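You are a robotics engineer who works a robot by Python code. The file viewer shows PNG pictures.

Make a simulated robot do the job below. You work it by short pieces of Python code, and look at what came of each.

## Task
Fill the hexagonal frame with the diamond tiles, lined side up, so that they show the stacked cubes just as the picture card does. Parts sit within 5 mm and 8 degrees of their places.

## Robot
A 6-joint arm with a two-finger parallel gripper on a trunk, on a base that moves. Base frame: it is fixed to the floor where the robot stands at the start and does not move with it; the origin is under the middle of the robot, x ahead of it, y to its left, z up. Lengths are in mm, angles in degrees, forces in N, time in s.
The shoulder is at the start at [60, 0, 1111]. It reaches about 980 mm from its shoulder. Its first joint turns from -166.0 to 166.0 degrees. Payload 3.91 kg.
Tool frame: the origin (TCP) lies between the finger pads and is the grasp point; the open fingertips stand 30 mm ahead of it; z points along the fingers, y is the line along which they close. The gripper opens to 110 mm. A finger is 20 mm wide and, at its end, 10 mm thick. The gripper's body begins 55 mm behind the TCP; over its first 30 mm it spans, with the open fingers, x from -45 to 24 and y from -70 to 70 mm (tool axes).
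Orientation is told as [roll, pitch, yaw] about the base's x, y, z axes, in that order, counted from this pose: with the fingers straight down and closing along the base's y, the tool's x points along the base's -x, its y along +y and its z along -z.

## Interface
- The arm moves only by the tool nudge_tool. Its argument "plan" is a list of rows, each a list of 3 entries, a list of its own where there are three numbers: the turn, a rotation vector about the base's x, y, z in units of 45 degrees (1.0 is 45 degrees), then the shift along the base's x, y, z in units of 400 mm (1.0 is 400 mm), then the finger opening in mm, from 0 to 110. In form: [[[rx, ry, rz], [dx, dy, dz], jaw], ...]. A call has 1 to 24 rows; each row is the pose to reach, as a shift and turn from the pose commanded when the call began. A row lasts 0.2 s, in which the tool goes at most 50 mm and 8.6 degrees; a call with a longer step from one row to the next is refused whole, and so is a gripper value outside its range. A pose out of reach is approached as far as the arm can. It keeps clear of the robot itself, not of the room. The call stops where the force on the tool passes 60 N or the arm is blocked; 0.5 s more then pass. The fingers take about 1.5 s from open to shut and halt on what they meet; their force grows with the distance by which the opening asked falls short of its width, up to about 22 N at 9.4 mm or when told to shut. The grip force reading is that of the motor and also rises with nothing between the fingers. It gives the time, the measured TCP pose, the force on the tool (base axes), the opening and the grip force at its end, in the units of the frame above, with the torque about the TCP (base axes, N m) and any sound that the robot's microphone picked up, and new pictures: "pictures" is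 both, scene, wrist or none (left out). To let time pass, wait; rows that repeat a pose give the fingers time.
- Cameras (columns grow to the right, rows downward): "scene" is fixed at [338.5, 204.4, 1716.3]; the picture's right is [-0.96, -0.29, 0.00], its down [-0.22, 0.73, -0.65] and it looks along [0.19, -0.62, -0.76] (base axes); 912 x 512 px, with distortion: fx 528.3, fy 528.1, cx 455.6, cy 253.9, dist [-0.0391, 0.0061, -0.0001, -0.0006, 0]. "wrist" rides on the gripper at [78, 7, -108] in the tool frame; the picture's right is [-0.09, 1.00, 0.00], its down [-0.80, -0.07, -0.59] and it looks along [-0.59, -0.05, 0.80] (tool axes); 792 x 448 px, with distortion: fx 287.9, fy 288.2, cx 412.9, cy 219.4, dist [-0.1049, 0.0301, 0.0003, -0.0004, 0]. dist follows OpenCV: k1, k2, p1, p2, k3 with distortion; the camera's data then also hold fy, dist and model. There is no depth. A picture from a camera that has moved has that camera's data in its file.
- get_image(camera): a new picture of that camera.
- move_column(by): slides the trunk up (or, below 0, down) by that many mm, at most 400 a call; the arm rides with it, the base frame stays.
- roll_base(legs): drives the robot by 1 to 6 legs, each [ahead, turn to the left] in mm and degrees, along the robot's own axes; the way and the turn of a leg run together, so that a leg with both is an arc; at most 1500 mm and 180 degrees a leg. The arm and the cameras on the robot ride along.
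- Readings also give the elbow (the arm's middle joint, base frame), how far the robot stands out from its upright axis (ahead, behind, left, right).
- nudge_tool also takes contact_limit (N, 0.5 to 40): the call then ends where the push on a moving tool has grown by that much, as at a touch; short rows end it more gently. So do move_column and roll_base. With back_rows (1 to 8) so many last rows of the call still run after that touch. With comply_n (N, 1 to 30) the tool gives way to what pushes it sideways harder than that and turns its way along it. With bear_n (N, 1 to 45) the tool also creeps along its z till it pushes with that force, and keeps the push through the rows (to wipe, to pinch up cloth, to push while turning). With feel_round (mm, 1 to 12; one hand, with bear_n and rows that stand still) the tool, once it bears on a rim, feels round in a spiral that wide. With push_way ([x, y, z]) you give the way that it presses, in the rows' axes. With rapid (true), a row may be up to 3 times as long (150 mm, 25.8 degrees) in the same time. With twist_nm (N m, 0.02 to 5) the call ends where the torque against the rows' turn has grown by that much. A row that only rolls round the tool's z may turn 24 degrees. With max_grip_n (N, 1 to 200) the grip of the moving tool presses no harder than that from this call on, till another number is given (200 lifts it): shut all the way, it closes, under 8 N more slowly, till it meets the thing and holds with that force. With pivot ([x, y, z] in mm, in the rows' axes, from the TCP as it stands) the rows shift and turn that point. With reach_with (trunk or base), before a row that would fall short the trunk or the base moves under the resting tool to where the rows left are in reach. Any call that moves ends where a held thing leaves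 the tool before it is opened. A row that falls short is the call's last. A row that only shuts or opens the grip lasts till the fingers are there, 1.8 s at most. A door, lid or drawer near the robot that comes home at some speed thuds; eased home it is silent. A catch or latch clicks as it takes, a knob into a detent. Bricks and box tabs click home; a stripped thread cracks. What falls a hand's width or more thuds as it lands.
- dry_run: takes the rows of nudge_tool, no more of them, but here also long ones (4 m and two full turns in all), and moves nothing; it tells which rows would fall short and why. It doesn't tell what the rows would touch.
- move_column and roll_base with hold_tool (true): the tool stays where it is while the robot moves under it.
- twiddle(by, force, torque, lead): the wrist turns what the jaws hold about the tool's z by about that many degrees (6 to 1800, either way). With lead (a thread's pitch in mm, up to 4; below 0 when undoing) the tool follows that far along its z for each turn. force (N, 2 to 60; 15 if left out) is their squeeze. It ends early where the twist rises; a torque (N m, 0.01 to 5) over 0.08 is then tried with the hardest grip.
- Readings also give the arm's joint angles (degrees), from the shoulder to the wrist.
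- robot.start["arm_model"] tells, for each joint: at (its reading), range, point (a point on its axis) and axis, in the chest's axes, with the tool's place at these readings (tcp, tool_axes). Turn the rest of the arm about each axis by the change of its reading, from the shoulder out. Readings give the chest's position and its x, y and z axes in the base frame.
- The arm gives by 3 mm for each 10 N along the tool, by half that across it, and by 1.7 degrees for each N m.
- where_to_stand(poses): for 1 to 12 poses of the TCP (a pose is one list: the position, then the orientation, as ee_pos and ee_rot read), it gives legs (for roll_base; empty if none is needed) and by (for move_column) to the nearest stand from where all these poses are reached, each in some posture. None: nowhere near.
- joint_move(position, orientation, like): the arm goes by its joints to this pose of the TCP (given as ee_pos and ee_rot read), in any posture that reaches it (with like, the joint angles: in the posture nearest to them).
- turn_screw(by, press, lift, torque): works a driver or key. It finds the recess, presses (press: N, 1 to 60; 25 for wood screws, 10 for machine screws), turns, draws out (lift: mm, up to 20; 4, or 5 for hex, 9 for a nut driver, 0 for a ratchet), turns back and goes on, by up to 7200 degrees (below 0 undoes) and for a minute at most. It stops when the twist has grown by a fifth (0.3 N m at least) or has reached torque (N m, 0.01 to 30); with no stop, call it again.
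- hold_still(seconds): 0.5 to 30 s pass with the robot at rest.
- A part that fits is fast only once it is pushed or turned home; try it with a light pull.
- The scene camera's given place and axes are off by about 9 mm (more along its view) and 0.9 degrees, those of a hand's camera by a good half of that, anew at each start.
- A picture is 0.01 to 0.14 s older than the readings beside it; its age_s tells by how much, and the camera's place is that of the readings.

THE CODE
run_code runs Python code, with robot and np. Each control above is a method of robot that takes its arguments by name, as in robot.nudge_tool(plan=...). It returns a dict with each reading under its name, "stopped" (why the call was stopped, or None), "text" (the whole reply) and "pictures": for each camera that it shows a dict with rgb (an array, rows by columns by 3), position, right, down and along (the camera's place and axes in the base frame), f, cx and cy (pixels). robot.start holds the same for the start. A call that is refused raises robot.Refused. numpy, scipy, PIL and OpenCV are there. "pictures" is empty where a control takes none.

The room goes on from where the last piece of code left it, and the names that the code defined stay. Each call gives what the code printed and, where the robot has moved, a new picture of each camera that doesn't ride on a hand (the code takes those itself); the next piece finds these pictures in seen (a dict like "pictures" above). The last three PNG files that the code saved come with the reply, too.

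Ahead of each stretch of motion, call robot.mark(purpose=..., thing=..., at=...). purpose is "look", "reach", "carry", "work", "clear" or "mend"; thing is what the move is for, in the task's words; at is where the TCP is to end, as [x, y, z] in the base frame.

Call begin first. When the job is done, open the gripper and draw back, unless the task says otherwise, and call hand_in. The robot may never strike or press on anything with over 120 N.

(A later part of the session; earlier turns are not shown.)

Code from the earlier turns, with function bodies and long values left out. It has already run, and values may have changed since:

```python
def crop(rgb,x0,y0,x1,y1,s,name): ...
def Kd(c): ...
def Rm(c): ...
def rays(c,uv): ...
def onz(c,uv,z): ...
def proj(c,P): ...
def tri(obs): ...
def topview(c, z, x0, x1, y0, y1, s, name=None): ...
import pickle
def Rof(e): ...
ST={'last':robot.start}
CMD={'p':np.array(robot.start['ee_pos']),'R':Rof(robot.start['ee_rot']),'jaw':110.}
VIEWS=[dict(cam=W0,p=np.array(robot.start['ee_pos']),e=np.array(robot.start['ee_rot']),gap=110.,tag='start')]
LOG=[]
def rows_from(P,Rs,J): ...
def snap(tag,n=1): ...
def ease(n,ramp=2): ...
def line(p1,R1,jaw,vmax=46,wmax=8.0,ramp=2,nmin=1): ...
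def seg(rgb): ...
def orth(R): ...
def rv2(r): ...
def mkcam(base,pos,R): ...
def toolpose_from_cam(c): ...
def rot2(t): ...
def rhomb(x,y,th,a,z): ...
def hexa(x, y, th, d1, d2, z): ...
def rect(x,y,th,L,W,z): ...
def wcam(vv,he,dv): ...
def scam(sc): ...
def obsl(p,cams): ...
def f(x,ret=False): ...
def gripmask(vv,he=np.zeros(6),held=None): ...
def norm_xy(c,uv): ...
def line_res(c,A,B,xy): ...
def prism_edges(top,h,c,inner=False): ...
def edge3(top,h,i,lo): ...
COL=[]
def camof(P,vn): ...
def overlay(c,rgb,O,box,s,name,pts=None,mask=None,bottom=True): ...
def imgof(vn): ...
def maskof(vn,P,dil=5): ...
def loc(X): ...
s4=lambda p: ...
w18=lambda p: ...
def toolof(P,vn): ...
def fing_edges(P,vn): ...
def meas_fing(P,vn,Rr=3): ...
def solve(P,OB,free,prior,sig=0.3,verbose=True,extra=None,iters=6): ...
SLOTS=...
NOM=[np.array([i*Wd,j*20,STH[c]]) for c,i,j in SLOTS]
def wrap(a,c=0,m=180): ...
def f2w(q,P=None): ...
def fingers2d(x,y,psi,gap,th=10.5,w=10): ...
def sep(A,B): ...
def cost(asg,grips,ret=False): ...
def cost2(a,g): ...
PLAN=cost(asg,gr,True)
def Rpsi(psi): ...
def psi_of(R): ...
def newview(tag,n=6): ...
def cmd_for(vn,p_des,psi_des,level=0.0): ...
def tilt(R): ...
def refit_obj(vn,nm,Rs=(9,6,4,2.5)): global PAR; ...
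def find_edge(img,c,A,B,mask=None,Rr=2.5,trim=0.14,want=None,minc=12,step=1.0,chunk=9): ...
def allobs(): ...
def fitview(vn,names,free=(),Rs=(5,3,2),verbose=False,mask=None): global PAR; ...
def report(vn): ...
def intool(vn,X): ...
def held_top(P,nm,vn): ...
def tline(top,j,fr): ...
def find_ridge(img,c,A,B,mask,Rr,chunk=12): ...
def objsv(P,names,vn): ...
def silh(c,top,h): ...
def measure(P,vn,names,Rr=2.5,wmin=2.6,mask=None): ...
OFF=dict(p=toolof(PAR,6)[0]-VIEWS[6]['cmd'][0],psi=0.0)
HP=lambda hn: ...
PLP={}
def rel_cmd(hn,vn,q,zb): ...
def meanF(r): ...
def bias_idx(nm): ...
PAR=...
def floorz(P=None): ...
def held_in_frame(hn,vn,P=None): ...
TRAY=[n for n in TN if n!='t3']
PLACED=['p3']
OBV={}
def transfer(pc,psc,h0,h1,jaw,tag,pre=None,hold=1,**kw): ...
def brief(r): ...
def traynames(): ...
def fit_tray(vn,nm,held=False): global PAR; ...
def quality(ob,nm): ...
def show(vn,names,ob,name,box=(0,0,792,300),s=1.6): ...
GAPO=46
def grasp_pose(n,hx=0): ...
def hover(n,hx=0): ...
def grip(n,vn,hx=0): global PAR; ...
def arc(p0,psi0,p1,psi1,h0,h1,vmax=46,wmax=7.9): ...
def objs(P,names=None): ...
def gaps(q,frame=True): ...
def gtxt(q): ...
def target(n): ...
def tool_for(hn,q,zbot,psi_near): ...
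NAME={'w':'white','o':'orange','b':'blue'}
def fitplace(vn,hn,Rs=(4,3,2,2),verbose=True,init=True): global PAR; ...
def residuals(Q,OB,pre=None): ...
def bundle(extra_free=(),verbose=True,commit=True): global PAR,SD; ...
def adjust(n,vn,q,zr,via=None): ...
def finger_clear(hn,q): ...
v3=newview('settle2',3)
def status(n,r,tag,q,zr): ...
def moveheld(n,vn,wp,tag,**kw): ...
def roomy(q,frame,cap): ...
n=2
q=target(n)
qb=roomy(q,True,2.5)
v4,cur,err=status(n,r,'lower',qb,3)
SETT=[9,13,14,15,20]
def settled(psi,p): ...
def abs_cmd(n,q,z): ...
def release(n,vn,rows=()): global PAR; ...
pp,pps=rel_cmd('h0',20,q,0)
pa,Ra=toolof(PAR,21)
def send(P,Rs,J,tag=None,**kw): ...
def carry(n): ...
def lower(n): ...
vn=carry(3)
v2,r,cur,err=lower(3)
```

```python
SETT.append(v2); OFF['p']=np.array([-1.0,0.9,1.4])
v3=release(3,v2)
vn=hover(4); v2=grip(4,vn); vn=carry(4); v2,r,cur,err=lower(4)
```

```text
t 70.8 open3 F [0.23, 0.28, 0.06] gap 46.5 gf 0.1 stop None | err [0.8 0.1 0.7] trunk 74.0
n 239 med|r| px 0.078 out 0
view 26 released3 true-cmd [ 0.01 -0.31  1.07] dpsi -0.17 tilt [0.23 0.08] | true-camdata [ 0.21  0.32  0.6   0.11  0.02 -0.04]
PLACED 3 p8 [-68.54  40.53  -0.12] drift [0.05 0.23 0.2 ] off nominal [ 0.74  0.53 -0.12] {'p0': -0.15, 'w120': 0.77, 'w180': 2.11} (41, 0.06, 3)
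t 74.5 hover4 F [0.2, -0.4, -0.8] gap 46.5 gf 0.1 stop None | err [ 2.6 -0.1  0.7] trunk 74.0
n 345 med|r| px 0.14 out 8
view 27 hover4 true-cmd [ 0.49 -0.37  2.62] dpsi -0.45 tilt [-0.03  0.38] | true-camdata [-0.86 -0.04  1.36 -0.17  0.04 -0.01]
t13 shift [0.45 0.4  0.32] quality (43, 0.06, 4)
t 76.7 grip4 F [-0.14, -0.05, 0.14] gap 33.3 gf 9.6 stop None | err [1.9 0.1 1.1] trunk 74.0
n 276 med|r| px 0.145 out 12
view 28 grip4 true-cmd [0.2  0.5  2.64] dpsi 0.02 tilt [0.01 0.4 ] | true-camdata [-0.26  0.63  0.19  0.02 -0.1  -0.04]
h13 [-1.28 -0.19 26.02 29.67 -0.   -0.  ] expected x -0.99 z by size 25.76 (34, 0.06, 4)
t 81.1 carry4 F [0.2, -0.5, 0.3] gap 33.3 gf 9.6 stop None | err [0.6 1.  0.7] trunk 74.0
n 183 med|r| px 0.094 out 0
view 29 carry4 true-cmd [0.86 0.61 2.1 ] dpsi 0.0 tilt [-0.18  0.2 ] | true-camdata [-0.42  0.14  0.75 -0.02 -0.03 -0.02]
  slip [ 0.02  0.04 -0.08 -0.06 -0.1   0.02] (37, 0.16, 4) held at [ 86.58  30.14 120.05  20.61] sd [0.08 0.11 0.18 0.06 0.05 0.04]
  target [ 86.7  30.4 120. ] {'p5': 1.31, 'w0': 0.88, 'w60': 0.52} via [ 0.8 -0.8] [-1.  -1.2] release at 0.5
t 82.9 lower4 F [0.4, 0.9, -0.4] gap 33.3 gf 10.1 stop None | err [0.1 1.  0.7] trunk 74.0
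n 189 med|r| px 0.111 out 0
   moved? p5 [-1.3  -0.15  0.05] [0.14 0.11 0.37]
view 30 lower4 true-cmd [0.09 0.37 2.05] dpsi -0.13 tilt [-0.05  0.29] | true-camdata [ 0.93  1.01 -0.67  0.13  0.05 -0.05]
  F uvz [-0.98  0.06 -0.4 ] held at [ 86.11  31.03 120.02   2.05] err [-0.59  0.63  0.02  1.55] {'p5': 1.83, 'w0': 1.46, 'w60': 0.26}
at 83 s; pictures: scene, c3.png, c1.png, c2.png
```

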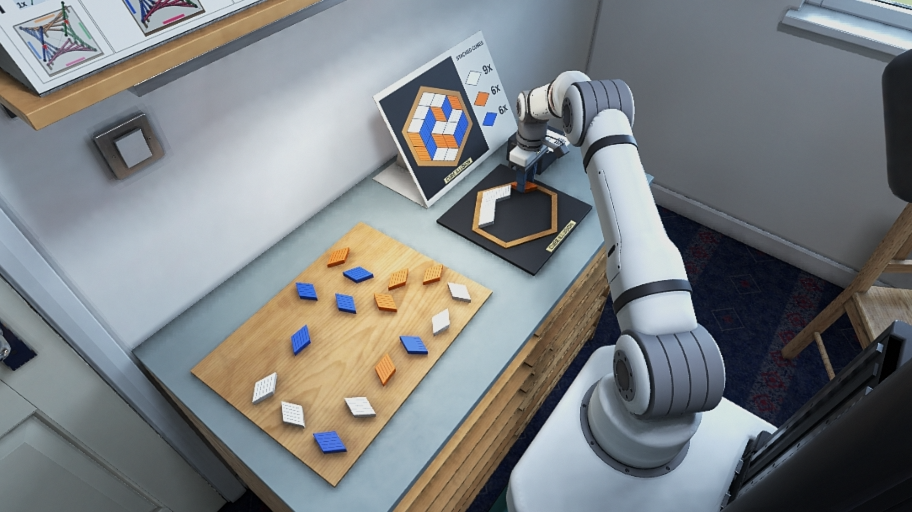

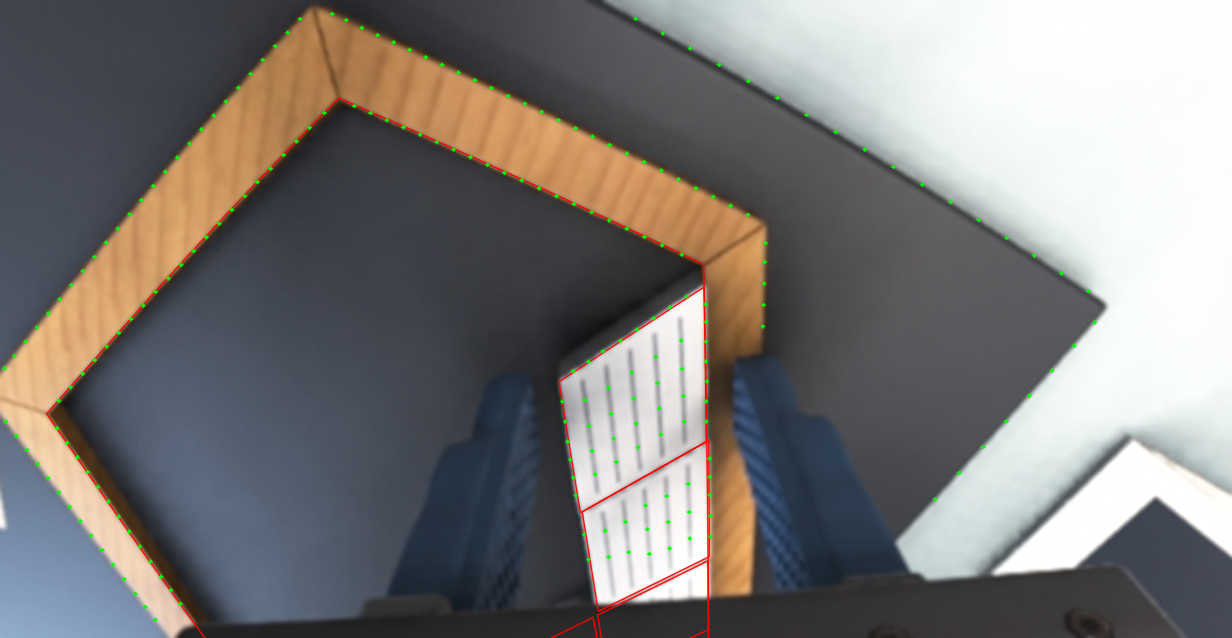

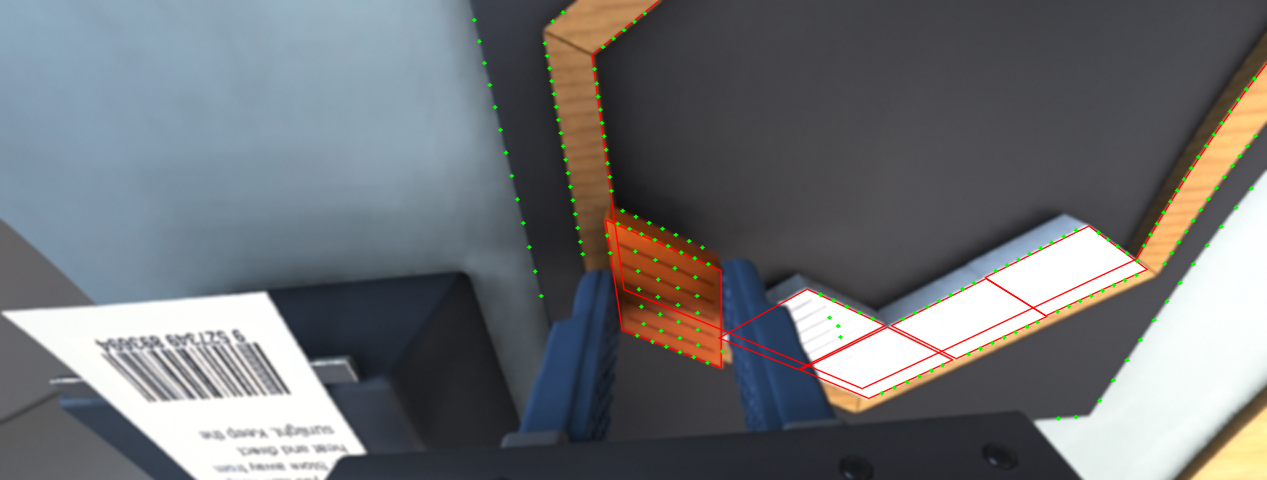

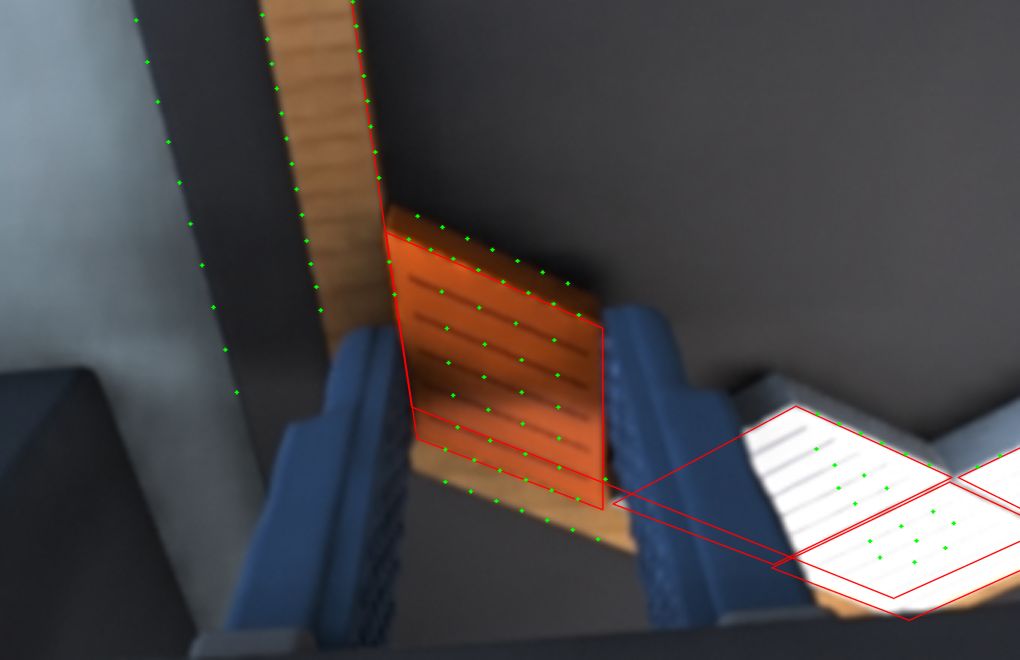

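```python
keep=PAR['p5'].copy(); PAR['p5']=np.array([35.06,60.01,0.39]); PLP['p5']=(PAR['p5'].copy(),np.array([.15,.15,.25]))
for vn in (29,30):
    ob=measure(PAR,vn,['fi','fo','board']+PLACED+['h13'],2.5); r_,pre=residuals(PAR,ob)
    print(vn,'; '.join(f"{o['o']}.{o['i']}.{o['lo']} {r_[pre['idx']==k].mean():.2f}({len(o['xy'])})" for k,o in enumerate(ob)))
print({p:PAR[p].round(2) for p in PLACED})
ob=measure(PAR,30,['fi','fo','board']+PLACED+['h13'],2.5)
show(30,PLACED+['h13'],ob,'c1.png',(440,130,780,290),4.5)
```

```text
29 fi.0.0 -0.17(10); fi.3.0 0.01(16); fi.5.0 -0.12(5); fo.0.0 0.06(17); fo.3.0 0.03(12); fo.5.0 0.17(2); board.0.0 0.09(13); board.1.0 -0.09(2); board.2.0 -0.04(12); p3.1.0 -0.06(6); p5.2.0 0.09(5); p5.0.2 0.24(1); p5.1.2 0.25(1); p5.2.2 0.33(1); p0.1.0 0.24(7); p0.3.0 -0.15(7); p8.1.0 0.15(8); p8.2.0 0.44(5); p8.3.0 0.18(8); h13.0.0 0.16(1); h13.1.0 0.47(8); h13.1.1 0.43(7); h13.2.0 0.26(2); h13.3.0 -0.18(6); h13.0.2 -0.20(4); h13.1.2 -0.16(4); h13.2.2 -0.14(4); h13.3.2 -0.05(4); h13.4.2 -0.09(4)
30 fi.0.0 -0.02(10); fi.3.0 0.04(9); fi.5.0 -0.08(5); fo.0.0 0.05(18); fo.1.0 -0.04(7); fo.3.0 -0.03(6); fo.5.0 0.16(2); board.0.0 -0.04(14); board.1.0 -0.15(2); board.2.0 -0.08(9); p3.1.0 -0.22(2); p3.2.2 0.05(2); p3.3.2 0.02(3); p3.4.2 0.04(3); p5.2.0 1.53(6); p5.0.2 0.96(2); p5.1.2 1.01(1); p5.2.2 1.05(1); p0.1.0 0.09(8); p0.3.0 0.12(8); p8.1.0 0.17(9); p8.2.0 -0.09(5); p8.3.0 0.24(10); h13.0.0 0.63(1); h13.1.0 0.56(8); h13.1.1 0.39(7); h13.2.0 0.07(2); h13.3.0 -0.29(6); h13.0.2 -0.20(4); h13.1.2 -0.16(4); h13.2.2 -0.16(4); h13.3.2 -0.07(4); h13.4.2 -0.08(4)
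{'p3': array([-0.1 , 80.07,  0.47]), 'p5': array([35.06, 60.01,  0.39]), 'p0': array([-35.04,  59.91,  -0.43]), 'p8': array([-67.97,  40.44,  -0.65])}
at 83 s; pictures: c1.png
```

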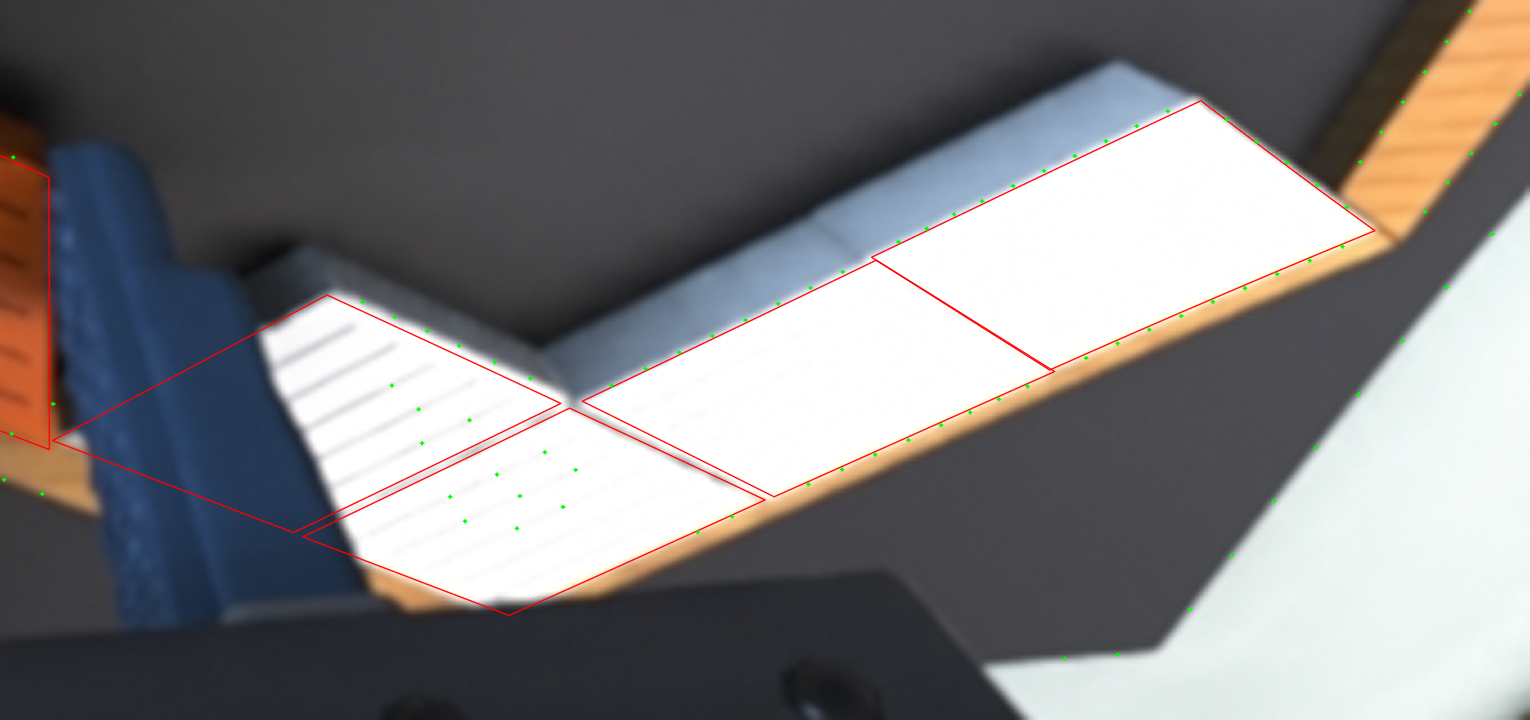

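```python
for p,vv in dict(p5=keep,p8=[-68.54,40.5,-0.12],p3=[0.18,80.17,-0.2],p0=[-34.95,60.08,-0.3]).items():
    PAR[p]=np.array(vv,float); PLP[p]=(PAR[p].copy(),np.array([.3,.3,.4]))
def fitplace(vn,hn,Rs=(4,3,2,2),verbose=True,init=True):
    global PAR
    key='v%d'%vn; names=['fi','fo','board']+list(PLACED)+([hn] if hn else []); hp=HP(hn) if hn else None
    pc,Rc=VIEWS[vn]['cmd']; o,d=settled(psi_of(Rc),pc)
    if init: PAR[key]=np.r_[pc+o-VIEWS[vn]['tp'][0],0,0,0]
    pri=(PAR[key].copy(),np.array([1,1,1,.15,.15,.2]))
    fr=PAR['frame']; uv=rot2(fr[2]).T@(pc[:2]-fr[:2]); near=[p for p in PLACED if np.linalg.norm(PAR[p][:2]-uv)<78]
    for j,Rr in enumerate(Rs):
        ob=measure(PAR,vn,names,Rr)
        for o in ob:
            if o['o'] in PLACED and o['o'] not in near: o['w']*=0.5 if o['lo']==2 else 0.3
            elif o['o'] in PLACED and o['lo']==0: o['w']*=0.6
        if j==0: ob=[o for o in ob if o['o']!=hn and o['lo']!=2]
        seen=sorted(set(o['o'] for o in ob if o['o'] in near)) if j>0 else []
        pr={key:pri,hn:hp}; pr.update({p:PLP[p] for p in seen})
        PAR,sd=solve(PAR,ob,[key]+([hn] if (hn and j>0) else [])+seen,pr,verbose=verbose and j==len(Rs)-1,iters=4)
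    for p in seen:
        d=PAR[p]-PLP[p][0]
        if np.abs(d[:2]).max()>0.35 or abs(d[2])>0.6: print('   moved?',p,d.round(2),sd[p].round(2))
        PLP[p]=(PAR[p].copy(),np.array([.25,.25,.3]))
    OBV[vn]=ob; return ob,sd
def roomy(q,frame,cap):
    D=np.mgrid[-4:4.01:.33,-4:4.01:.33].reshape(2,-1).T; g0=gaps(q,frame); keys=[k for k in g0 if g0[k]<7]
    if not keys: return q.copy()
    g0=np.array([min(g0[k],cap) for k in keys]); sc=[]
    for d in D:
        s=0
        for t in (1,.66,.33):
            g=gaps(q+[*(d*t),0],frame); g=np.array([g.get(k,9) for k in keys]); s=min(s,(g-(t*cap+(1-t)*g0)).min())
            if s<-cap-.5: break
        sc.append(s-0.08*np.linalg.norm(d))
    return q+[*D[int(np.argmax(sc))],0]
SETT.append(v2); q=target(4); print(q,gtxt(q))
v3=release(4,v2,[(q,1.0),(q,0.4),(q,0.4)])
```

```text
[ 86.70254038  30.4        120.        ] {'p5': 2.43, 'w0': 0.88, 'w60': 0.52}
t 83.7 set4 F [-0.8, 1.1, -0.6] gap 33.3 gf 9.6 stop None | err [1.3 0.1 0.5] trunk 74.0
[-0.75 -1.13 -0.6 ]
t 84.5 open4 F [-0.13, 0.26, -0.23] gap 46.4 gf 0.0 stop None | err [1.5 0.  0.2] trunk 74.0
n 204 med|r| px 0.125 out 9
   moved? p13 [-0.68  0.61  0.15] [0.1  0.08 0.16]
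view 31 released4 true-cmd [1.05 0.66 1.92] dpsi -0.06 tilt [-0.08  0.25] | true-camdata [ 0.22  0.38 -0.39  0.04  0.07 -0.06]
PLACED 4 p13 [ 86.02  31.01 120.15] drift [-0.68  0.61  0.15] off nominal [-0.58  1.01  0.15] {'p5': 1.83, 'w0': 1.49, 'w60': 0.31} (40, 0.17, 4)
at 85 s; pictures: scene, c3.png
```

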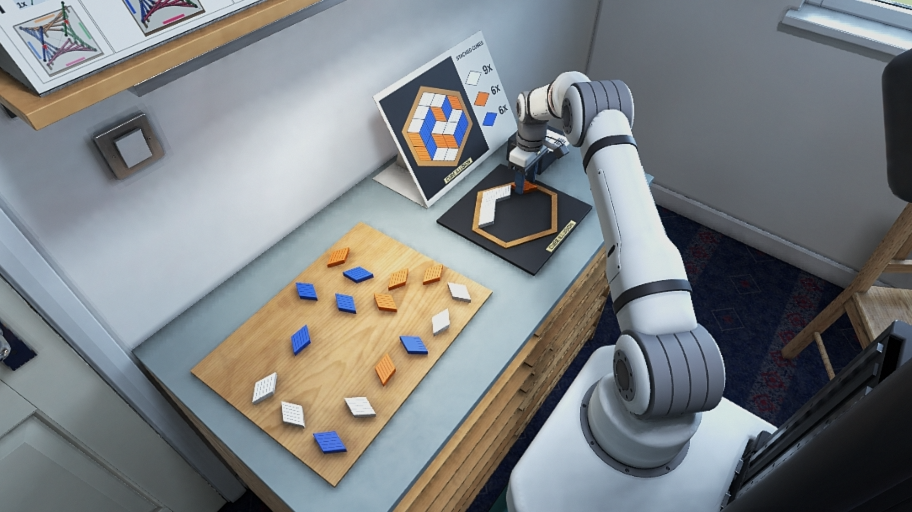

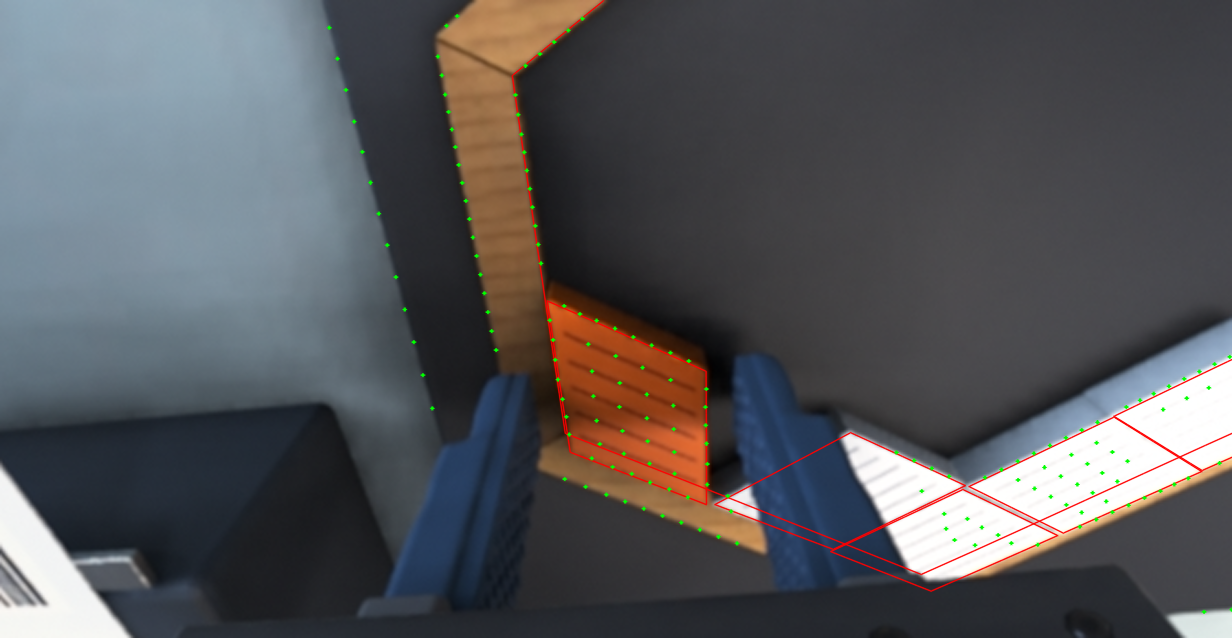

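```python
_pl=list(PLACED); PLACED.clear(); IDEAL=[]
for n in range(21):
    qq=target(n); IDEAL.append(qq); PAR['pI%d'%n]=qq; PLACED.append('pI%d'%n)
PLACED[:]=_pl
print([tuple((a-b)[:2].round(1).tolist()) for a,b in zip(IDEAL,NOM)])
target_meas=target
def target(n):
    q=IDEAL[n].copy(); g=gaps(q,False)
    if g and min(g.values())<-0.9:
        print('  neighbours intrude',gtxt(q)); q=(q+target_meas(n))/2
    return q
def abs_cmd(n,q,z):
    hn='h%d'%PLAN[n][0]; pt,ps=tool_for(hn,q,z,PLAN[n][3]); o,d=settled(ps,pt)
    vc=[v for v in range(len(VIEWS)) if VIEWS[v]['tag'].startswith('carry')][-1]; pa,Rt=toolof(PAR,vc); pc,Rc=VIEWS[vc]['cmd']
    pt=pt-(Rt@PAR[hn][:3]-Rpsi(psi_of(Rt))@PAR[hn][:3])
    o=np.r_[.5*o[:2]+.5*np.array([0,.3]),pa[2]-pc[2]+0.1]
    return pt-o,ps-wrap(psi_of(Rt)-psi_of(Rc))
vn=hover(5); v2=grip(5,vn); vn=carry(5); v2,r,cur,err=lower(5)
print('finger over tops',cur[3]-(29.95-PAR['h16'][2]))
```

```text
[(0.1, 0.4), (0.1, 0.4), (0.3, 0.5), (0.5, 0.7), (0.1, 0.4), (0.3, 0.7), (0.2, 0.6), (0.4, 0.9), (0.5, 1.0), (0.5, 1.0), (0.2, 0.6), (0.3, 0.9), (0.3, 0.9), (0.4, 0.9), (0.5, 1.1), (0.5, 1.0), (0.5, 1.0), (0.5, 1.1), (0.5, 1.1), (0.5, 1.1), (0.0, 0.0)]
t 88.6 hover5 F [-0.1, 0.3, -0.3] gap 46.4 gf 0.0 stop None | err [ 1.3 -0.8  0.2] trunk 74.0
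n 274 med|r| px 0.15 out 4
view 32 hover5 true-cmd [ 0.17 -0.25  1.27] dpsi 0.03 tilt [-0.2  -0.05] | true-camdata [-0.11  0.91 -0.66  0.02 -0.03  0.02]
t16 shift [ 0.   -0.28 -0.36] quality (43, 0.09, 4)
t 90.8 grip5 F [-0.04, 0.08, 0.04] gap 33.4 gf 8.0 stop None | err [ 1.3 -0.2  1.2] trunk 74.0
n 228 med|r| px 0.152 out 9
view 33 grip5 true-cmd [0.52 0.99 1.8 ] dpsi -0.14 tilt [-0.18 -0.08] | true-camdata [-0.25  1.   -0.34  0.07 -0.08  0.01]
h16 [ 5.800e-01  2.000e-02  2.647e+01 -2.975e+01 -0.000e+00  0.000e+00] expected x 0.57 z by size 25.89 (38, 0.14, 4)
t 94.8 carry5 F [-0.4, 0.3, -0.1] gap 33.4 gf 8.5 stop None | err [1.1 0.3 2. ] trunk 74.0
n 254 med|r| px 0.092 out 5
view 34 carry5 true-cmd [0.94 0.06 1.64] dpsi 0.03 tilt [-0.16  0.02] | true-camdata [ 0.45  0.55 -0.2  -0.01 -0.08  0.01]
  slip [ 0.13  0.04  0.02 -0.24  0.04 -0.12] (32, 0.09, 4) held at [49.62 27.85 59.88 19.18] sd [0.06 0.11 0.08 0.05 0.04 0.03]
  target [52.26 30.7  60.  ] {'p5': 0.8, 'p13': -0.23, 'w60': 0.55} via [-2.7 -3.3] [-2.  -2.3] release at 4.6
t 96.3 lower5 F [0.1, -0.5, -0.4] gap 33.4 gf 8.7 stop None | err [2.1 0.8 1.7] trunk 74.0
n 244 med|r| px 0.08 out 4
view 35 lower5 true-cmd [-0.23  0.84  1.65] dpsi -0.08 tilt [-0.18  0.04] | true-camdata [-0.5   2.46 -0.76 -0.    0.01  0.04]
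  F uvz [ 0.43  0.27 -0.4 ] held at [51.91 30.17 59.84  4.59] err [-0.36 -0.53 -0.16 -0.02] {'p5': 1.15, 'p13': 0.11, 'w60': 1.19}
finger over tops 1.0582769046495422
at 96 s; pictures: scene, c1.png, c2.png
```

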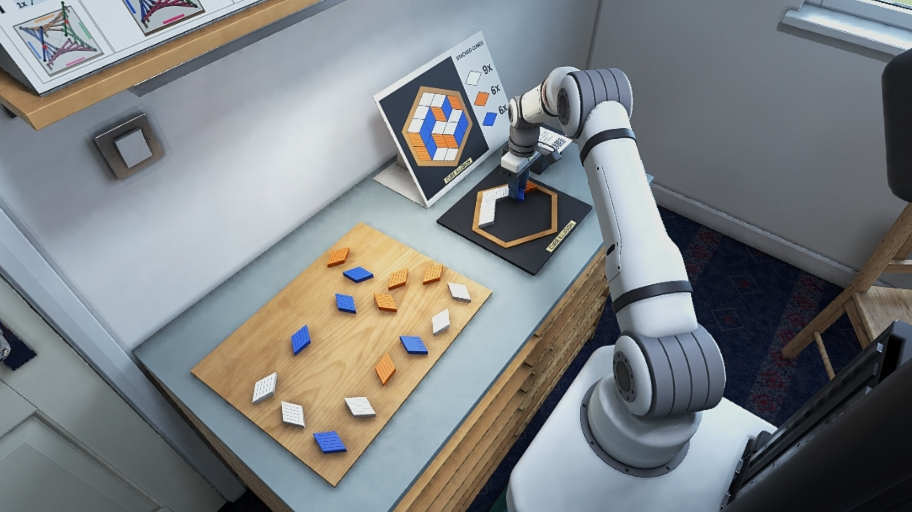

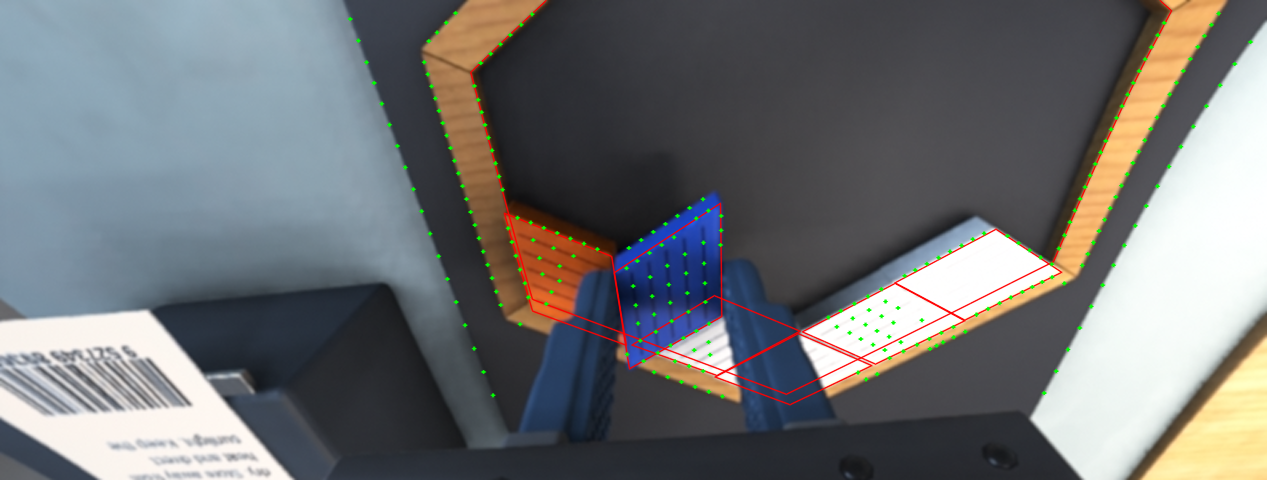

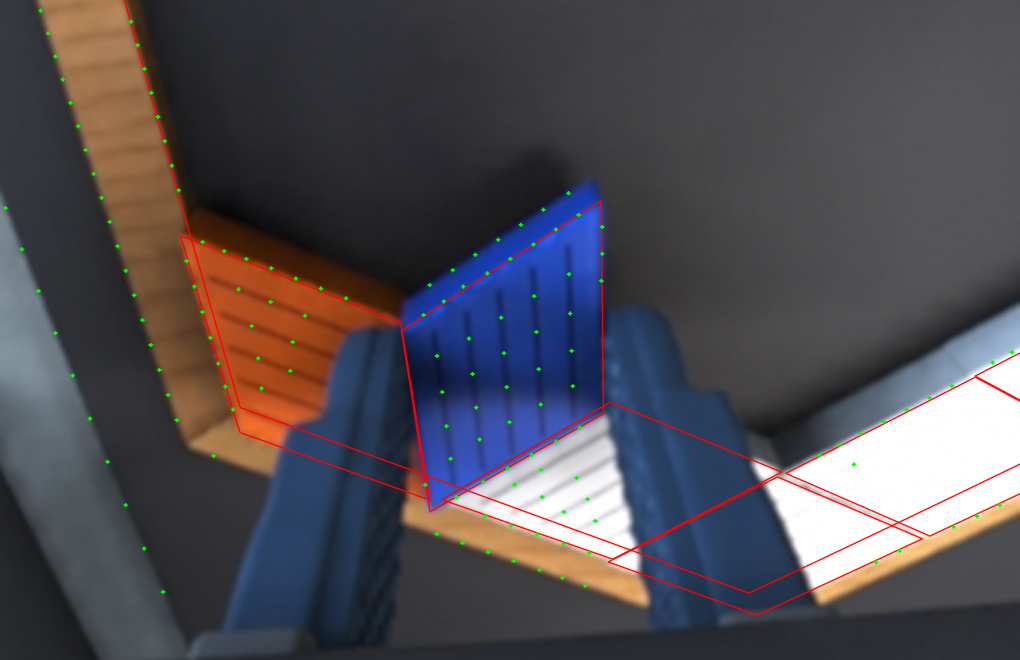

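```python
SETT.append(v2); OFF['p']=np.array([-0.3,0.7,1.7]); DEPTH=4.2
v3=release(5,v2)
crop(VIEWS[v3]['cam']['rgb'],250,60,590,280,3.5,'c1.png')
```

```text
t 97.1 open5 F [-0.19, 0.16, -0.14] gap 46.5 gf 0.1 stop None | err [-0.3 -0.1  1.6] trunk 74.0
n 239 med|r| px 0.084 out 2
   moved? p13 [ 0.53 -0.4   0.16] [0.12 0.1  0.24]
   moved? p16 [-0.58 -0.54  0.04] [0.08 0.12 0.17]
view 36 released5 true-cmd [0.04 0.38 2.53] dpsi -0.07 tilt [-0.2   0.04] | true-camdata [ 0.79  0.94  0.31 -0.13 -0.01  0.01]
PLACED 5 p16 [51.32 29.63 59.88] drift [-0.58 -0.54  0.04] off nominal [-0.64 -0.37 -0.12] {'p5': 1.36, 'p13': 1.17, 'w60': 1.95} (35, 0.07, 2)
at 97 s; pictures: scene, c3.png, c1.png
```

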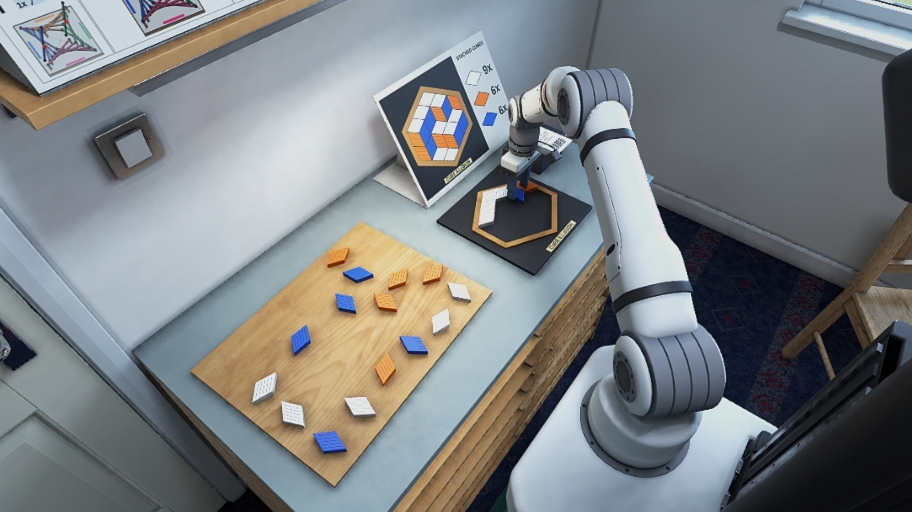

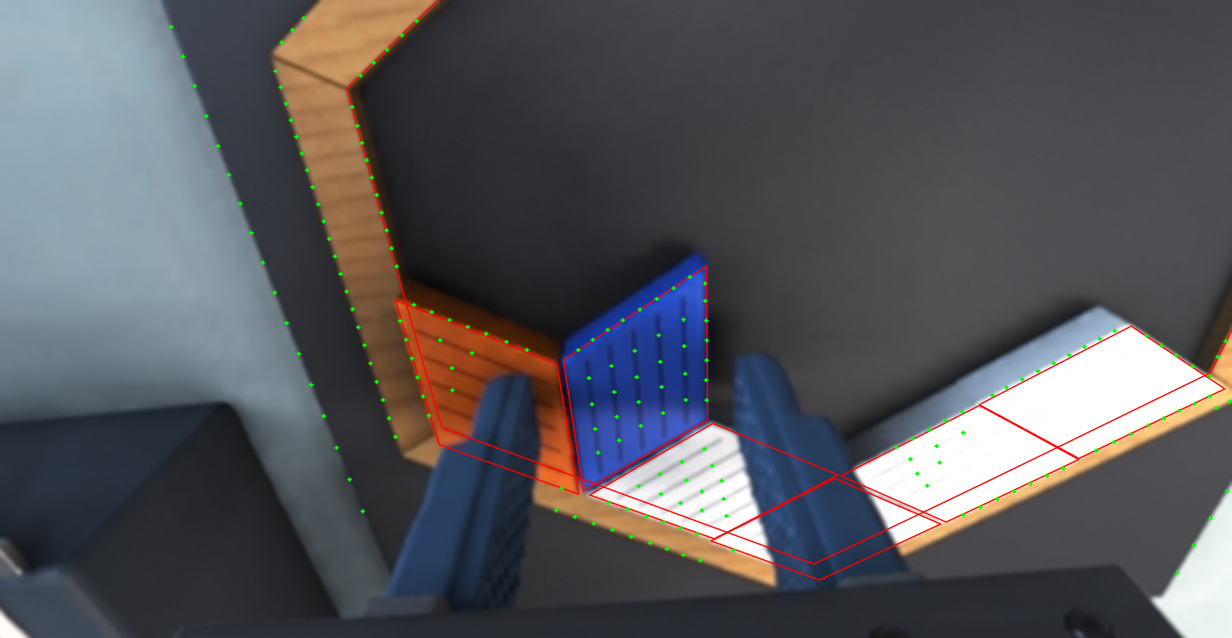

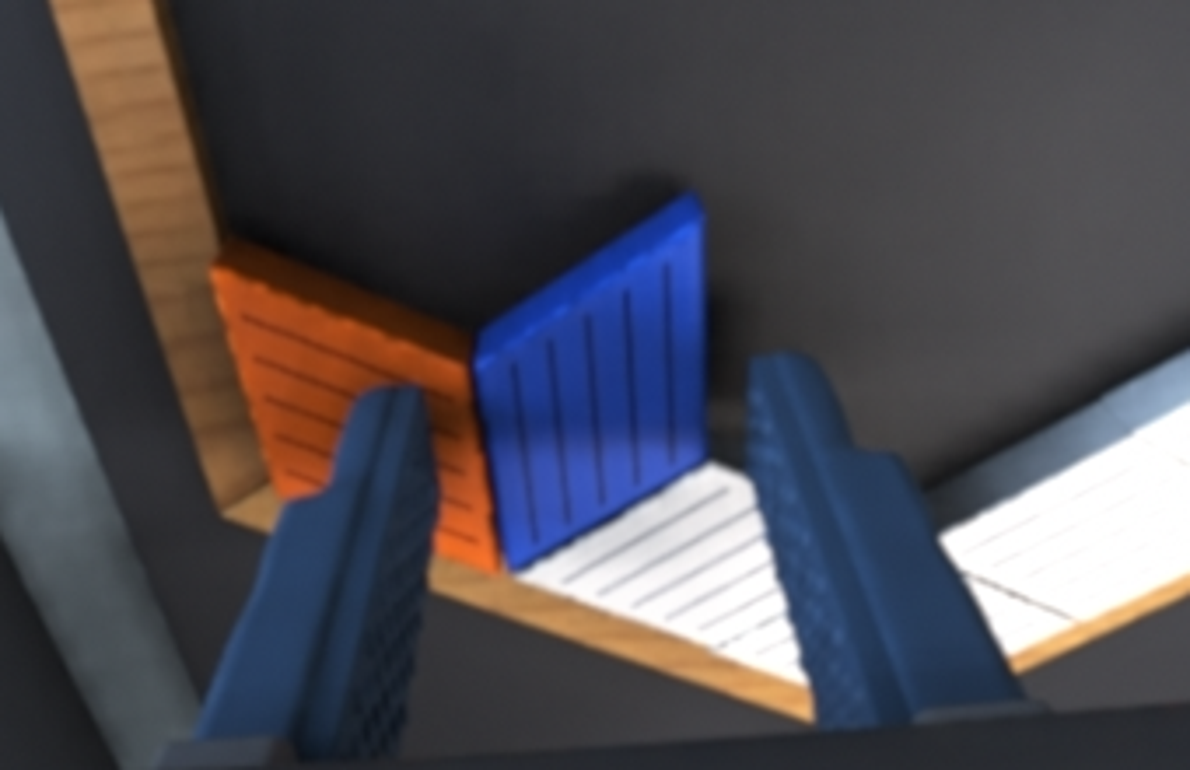

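```python
def finish(n,v2,r,cur,err):
    hn='h%d'%PLAN[n][0]; q,zr=ST['q'],ST['zr']
    assert r['stopped'] is None,'touch on the way down'
    SETT.append(v2)
    def bad(cur,err):
        wall=min(v for k,v in gaps(cur).items() if k[0]=='w'); over=cur[3]-(29.95-PAR[hn][2])
        return np.linalg.norm(err[:2])>1.3 or abs(err[2])>1.2 or wall<-0.1 or (not ST['free'] and not 0.25<over<2.4)
    if bad(cur,err):
        r=moveheld(n,v2,[(q,zr)]*3,'adjust',contact_limit=4); v2,cur,err=status(n,r,'adjust',q,zr)
        assert r['stopped'] is None and not bad(cur,err),'still off'
    return release(n,v2)
def cycle(n):
    print('---- slot',n,SLOTS[n])
    vn=hover(n); grip(n,vn); carry(n); v3=finish(n,*lower(n))
    pickle.dump(dict(PAR=PAR,PLACED=PLACED,TRAY=TRAY,CMD=CMD,PLAN=PLAN),open('state.pkl','wb')); return v3
v3=cycle(6)
```

```text
---- slot 6 ('o', 0.5, 1.5)
t 100.8 hover6 F [-0.4, 0.0, 0.4] gap 46.5 gf 0.1 stop None | err [1.4 0.7 0.4] trunk 74.0
n 287 med|r| px 0.202 out 8
view 37 hover6 true-cmd [-0.29  0.69  1.49] dpsi -0.27 tilt [-0.21  0.04] | true-camdata [-1.46  1.48 -0.38  0.1  -0.08  0.01]
t9 shift [ 0.24 -0.48 -0.3 ] quality (42, 0.19, 4)
t 103.3 grip6 F [0.08, -0.01, 0.29] gap 33.5 gf 8.2 stop None | err [1.2 2.3 0.4] trunk 74.0
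n 223 med|r| px 0.212 out 23
view 38 grip6 true-cmd [0.12 0.83 1.12] dpsi -0.31 tilt [-0.2  0.1] | true-camdata [-0.7   0.84 -0.67  0.   -0.05  0.02]
h9 [-0.04  0.08 25.33 30.17 -0.   -0.  ] expected x 0.32 z by size 24.72 (33, 0.13, 4)
  neighbours intrude {'p3': 0.7, 'p5': -1.08, 'p0': 1.73, 'p16': -0.17}
t 106.7 carry6 F [0.1, 0.6, 0.0] gap 33.5 gf 8.5 stop None | err [-0.5  2.   0.4] trunk 74.0
n 285 med|r| px 0.08 out 1
view 39 carry6 true-cmd [-0.19  0.94  1.6 ] dpsi -0.21 tilt [-0.13  0.16] | true-camdata [-0.56 -0.57  2.13  0.02  0.   -0.02]
  slip [ 0.16 -0.17 -0.04 -0.01  0.05 -0.02] (38, 0.16, 4) held at [ 14.6   26.13 119.87  19.03] sd [0.06 0.1  0.04 0.05 0.04 0.02]
  neighbours intrude {'p3': 0.92, 'p5': -1.11, 'p0': 1.79, 'p16': -0.1}
  target [ 17.17  29.9  120.  ] {'p3': 1.33, 'p5': -0.3, 'p0': 1.39, 'p16': 0.3} via [-2.  -2.4] [-1.7 -1.7] release at 5.8
t 108.4 lower6 F [0.7, 0.5, 0.6] gap 33.5 gf 8.0 stop None | err [1.2 0.  0.4] trunk 74.0
n 291 med|r| px 0.091 out 3
view 40 lower6 true-cmd [0.19 1.34 1.49] dpsi -0.3 tilt [-0.14  0.17] | true-camdata [-0.94  0.96  1.58 -0.    0.02  0.02]
  F uvz [-0.71  0.48  0.6 ] held at [ 16.18  29.76 119.87   5.63] err [-0.99 -0.14 -0.13 -0.18] {'p3': 1.67, 'p5': 0.22, 'p0': 0.92, 'p16': 1.23}
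t 108.9 open6 F [0.09, 0.36, -0.44] gap 46.6 gf 0.0 stop None | err [0.4 0.1 1.6] trunk 74.0
n 277 med|r| px 0.091 out 2
   moved? p9 [0.08 0.92 1.03] [0.14 0.09 0.19]
view 41 released6 true-cmd [0.49 0.97 2.02] dpsi -0.29 tilt [-0.14  0.19] | true-camdata [ 0.53  0.27  0.59 -0.09  0.03  0.08]
PLACED 6 p9 [ 16.26  30.68 120.89] drift [0.08 0.92 1.03] off nominal [-1.06  0.68  0.89] {'p3': 1.33, 'p5': -0.22, 'p0': 0.2, 'p16': 0.69} (33, 0.1, 2)
at 109 s; pictures: scene, c1.png, c2.png, c3.png
```

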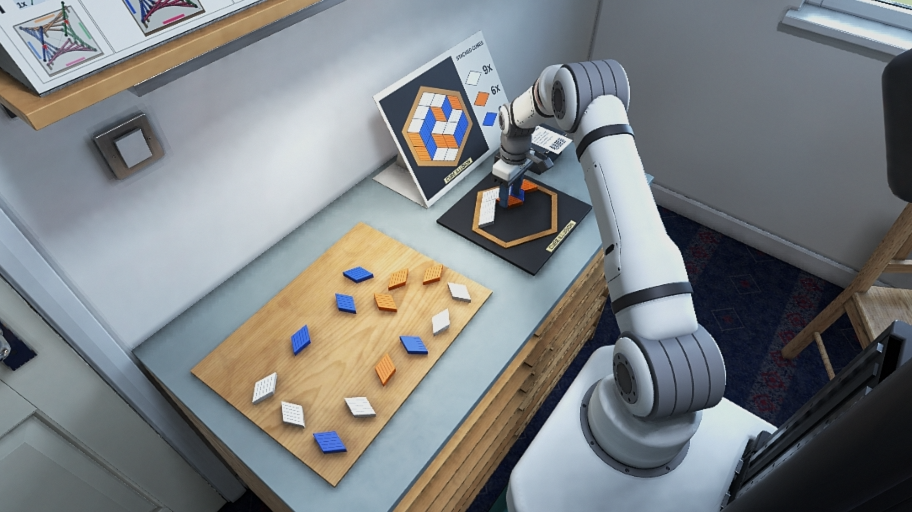

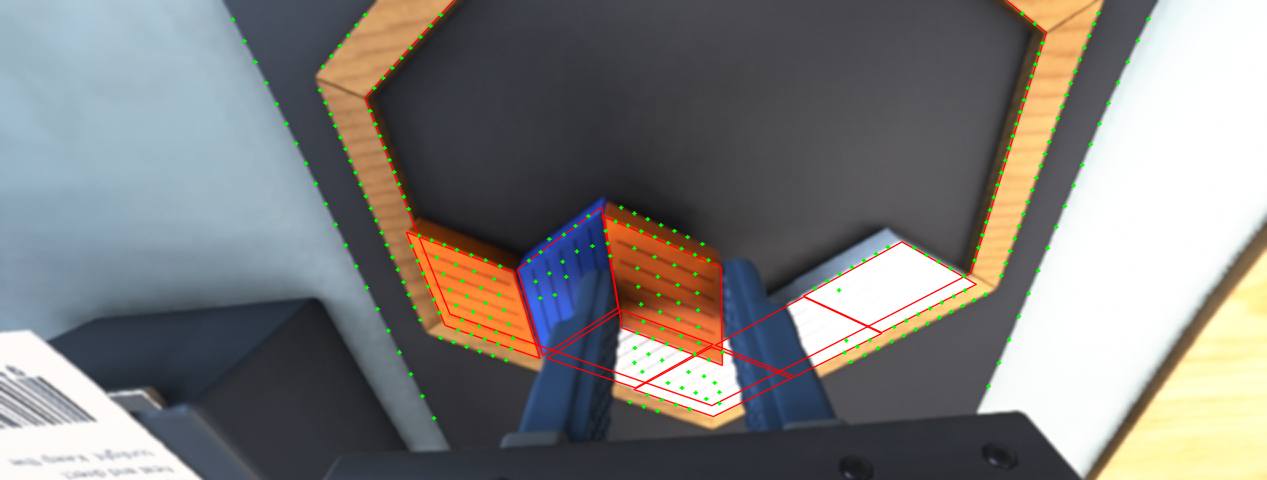

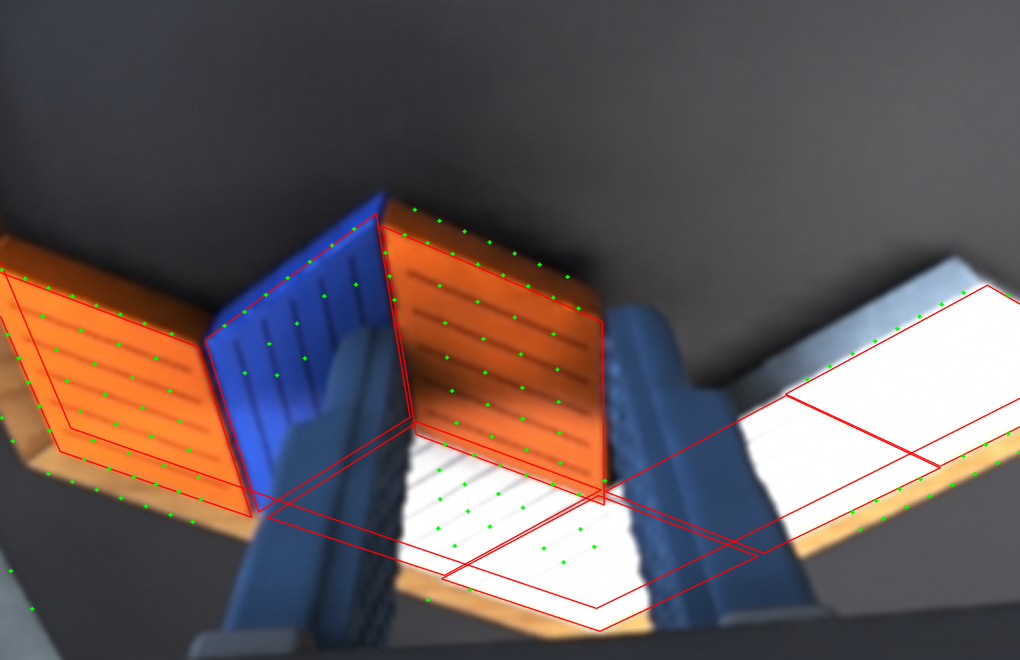

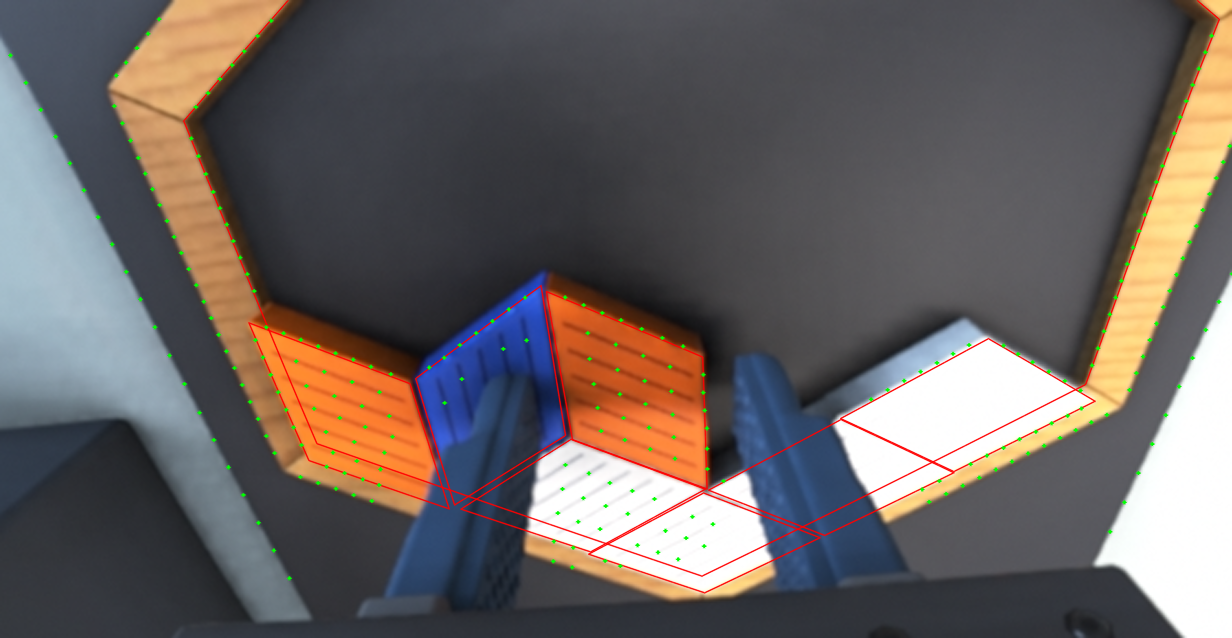

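```python
def target(n):
    q=IDEAL[n].copy(); g=gaps(q,False)
    if g and min(g.values())<-1.6:
        print('  neighbours intrude',gtxt(q)); q=(q+target_meas(n))/2
    return q
def abs_cmd(n,q,z):
    hn='h%d'%PLAN[n][0]; pt,ps=tool_for(hn,q,z,PLAN[n][3]); o,d=settled(ps,pt)
    vc=[v for v in range(len(VIEWS)) if VIEWS[v]['tag'].startswith('carry')][-1]; pa,Rt=toolof(PAR,vc); pc,Rc=VIEWS[vc]['cmd']
    pt=pt-(Rt@PAR[hn][:3]-Rpsi(psi_of(Rt))@PAR[hn][:3])
    rec=np.mean([toolof(PAR,v)[0]-VIEWS[v]['cmd'][0] for v in SETT[-6:]],0)
    o=np.r_[.55*o[:2]+.3*rec[:2]+.15*(pa-pc)[:2],pa[2]-pc[2]+0.05]
    return pt-o,ps-wrap(psi_of(Rt)-psi_of(Rc))
DEPTH=4.0
v3=cycle(7)
print({p:(PAR[p]-NOM[i]).round(1).tolist() for i,p in enumerate(PLACED)})
```

```text
---- slot 7 ('b', -0.5, 1.5)
t 112.3 hover7 F [0.3, 1.0, 0.9] gap 46.6 gf 0.0 stop None | err [ 0.2  0.3 -0.4] trunk 74.0
n 252 med|r| px 0.121 out 12
view 42 hover7 true-cmd [-0.51  0.94  1.58] dpsi -0.2 tilt [0.11 0.35] | true-camdata [-0.49  0.51  0.62 -0.02 -0.05 -0.12]
t15 shift [-0.23  0.02 -0.24] quality (44, 0.13, 4)
t 114.8 grip7 F [-0.03, -0.21, 0.19] gap 33.5 gf 8.6 stop None | err [ 1.9 -1.3  0.4] trunk 74.0
n 184 med|r| px 0.132 out 22
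view 43 grip7 true-cmd [ 0.82 -0.55  1.82] dpsi -0.2 tilt [0.14 0.42] | true-camdata [-2.06  1.9   0.7  -0.06  0.07 -0.11]
h15 [ 1.33 -0.09 26.19 30.04  0.   -0.  ] expected x 1.51 z by size 25.57 (34, 0.13, 3)
t 117.9 carry7 F [-0.6, -0.3, -0.4] gap 33.5 gf 8.5 stop None | err [ 0.2  0.4 -0.3] trunk 74.0
n 270 med|r| px 0.08 out 2
view 44 carry7 true-cmd [-1.36  0.37  1.37] dpsi -0.31 tilt [0.32 0.08] | true-camdata [ 0.12 -0.67 -0.95  0.16 -0.07 -0.  ]
  slip [ 0.1  -0.09 -0.05 -0.02  0.   -0.06] (32, 0.13, 3) held at [-19.88  25.51  59.76  18.98] sd [0.06 0.07 0.05 0.04 0.03 0.02]
  target [-16.87  30.9   60.  ] {'p3': 0.44, 'p5': -0.78, 'p0': 0.6, 'p8': 0.95, 'p9': -1.25} via [-3. -4.] [-3. -4.] release at 5.0
t 119.6 lower7 F [0.0, 0.2, 0.7] gap 33.5 gf 8.3 stop None | err [ 1.5 -0.1  1.1] trunk 74.0
n 268 med|r| px 0.076 out 4
   moved? p9 [ 0.32  0.57 -0.18] [0.22 0.14 0.28]
view 45 lower7 true-cmd [0.3  0.41 2.26] dpsi -0.41 tilt [0.31 0.13] | true-camdata [ 0.14  1.29 -0.22 -0.01  0.09  0.04]
  F uvz [-0.19 -0.07  0.7 ] held at [-16.94  31.42  60.02   5.87] err [-0.07  0.52  0.02  0.92] {'p3': -0.07, 'p5': -0.81, 'p0': 0.24, 'p8': 0.88, 'p9': -0.76}
t 120.4 open7 F [0.01, 0.2, -0.09] gap 46.4 gf 0.1 stop None | err [ 1.6 -0.3  0.7] trunk 74.0
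n 274 med|r| px 0.072 out 1
   moved? p15 [0.55 0.17 0.1 ] [0.06 0.13 0.18]
   moved? p16 [ 0.36 -0.   -0.04] [0.15 0.25 0.3 ]
view 46 released7 true-cmd [ 0.34 -0.12  1.6 ] dpsi 0.09 tilt [0.33 0.13] | true-camdata [ 1.36  0.71  0.02  0.01 -0.08 -0.  ]
PLACED 7 p15 [-16.39  31.59  60.13] drift [0.55 0.17 0.1 ] off nominal [0.93 1.59 0.13] {'p3': 0.37, 'p5': -1.12, 'p0': 0.38, 'p8': 1.45, 'p9': -0.92} (31, 0.1, 2)
{'p3': [-0.2, 0.5, -0.0], 'p5': [-1.4, -0.4, 0.3], 'p0': [-0.5, 0.4, -0.1], 'p8': [0.6, 0.5, -0.1], 'p13': [0.1, 0.7, -0.1], 'p16': [-0.3, -0.5, -0.1], 'p9': [-0.6, 1.4, 0.4], 'p15': [0.9, 1.6, 0.1]}
at 120 s; pictures: scene, c1.png, c2.png, c3.png
```

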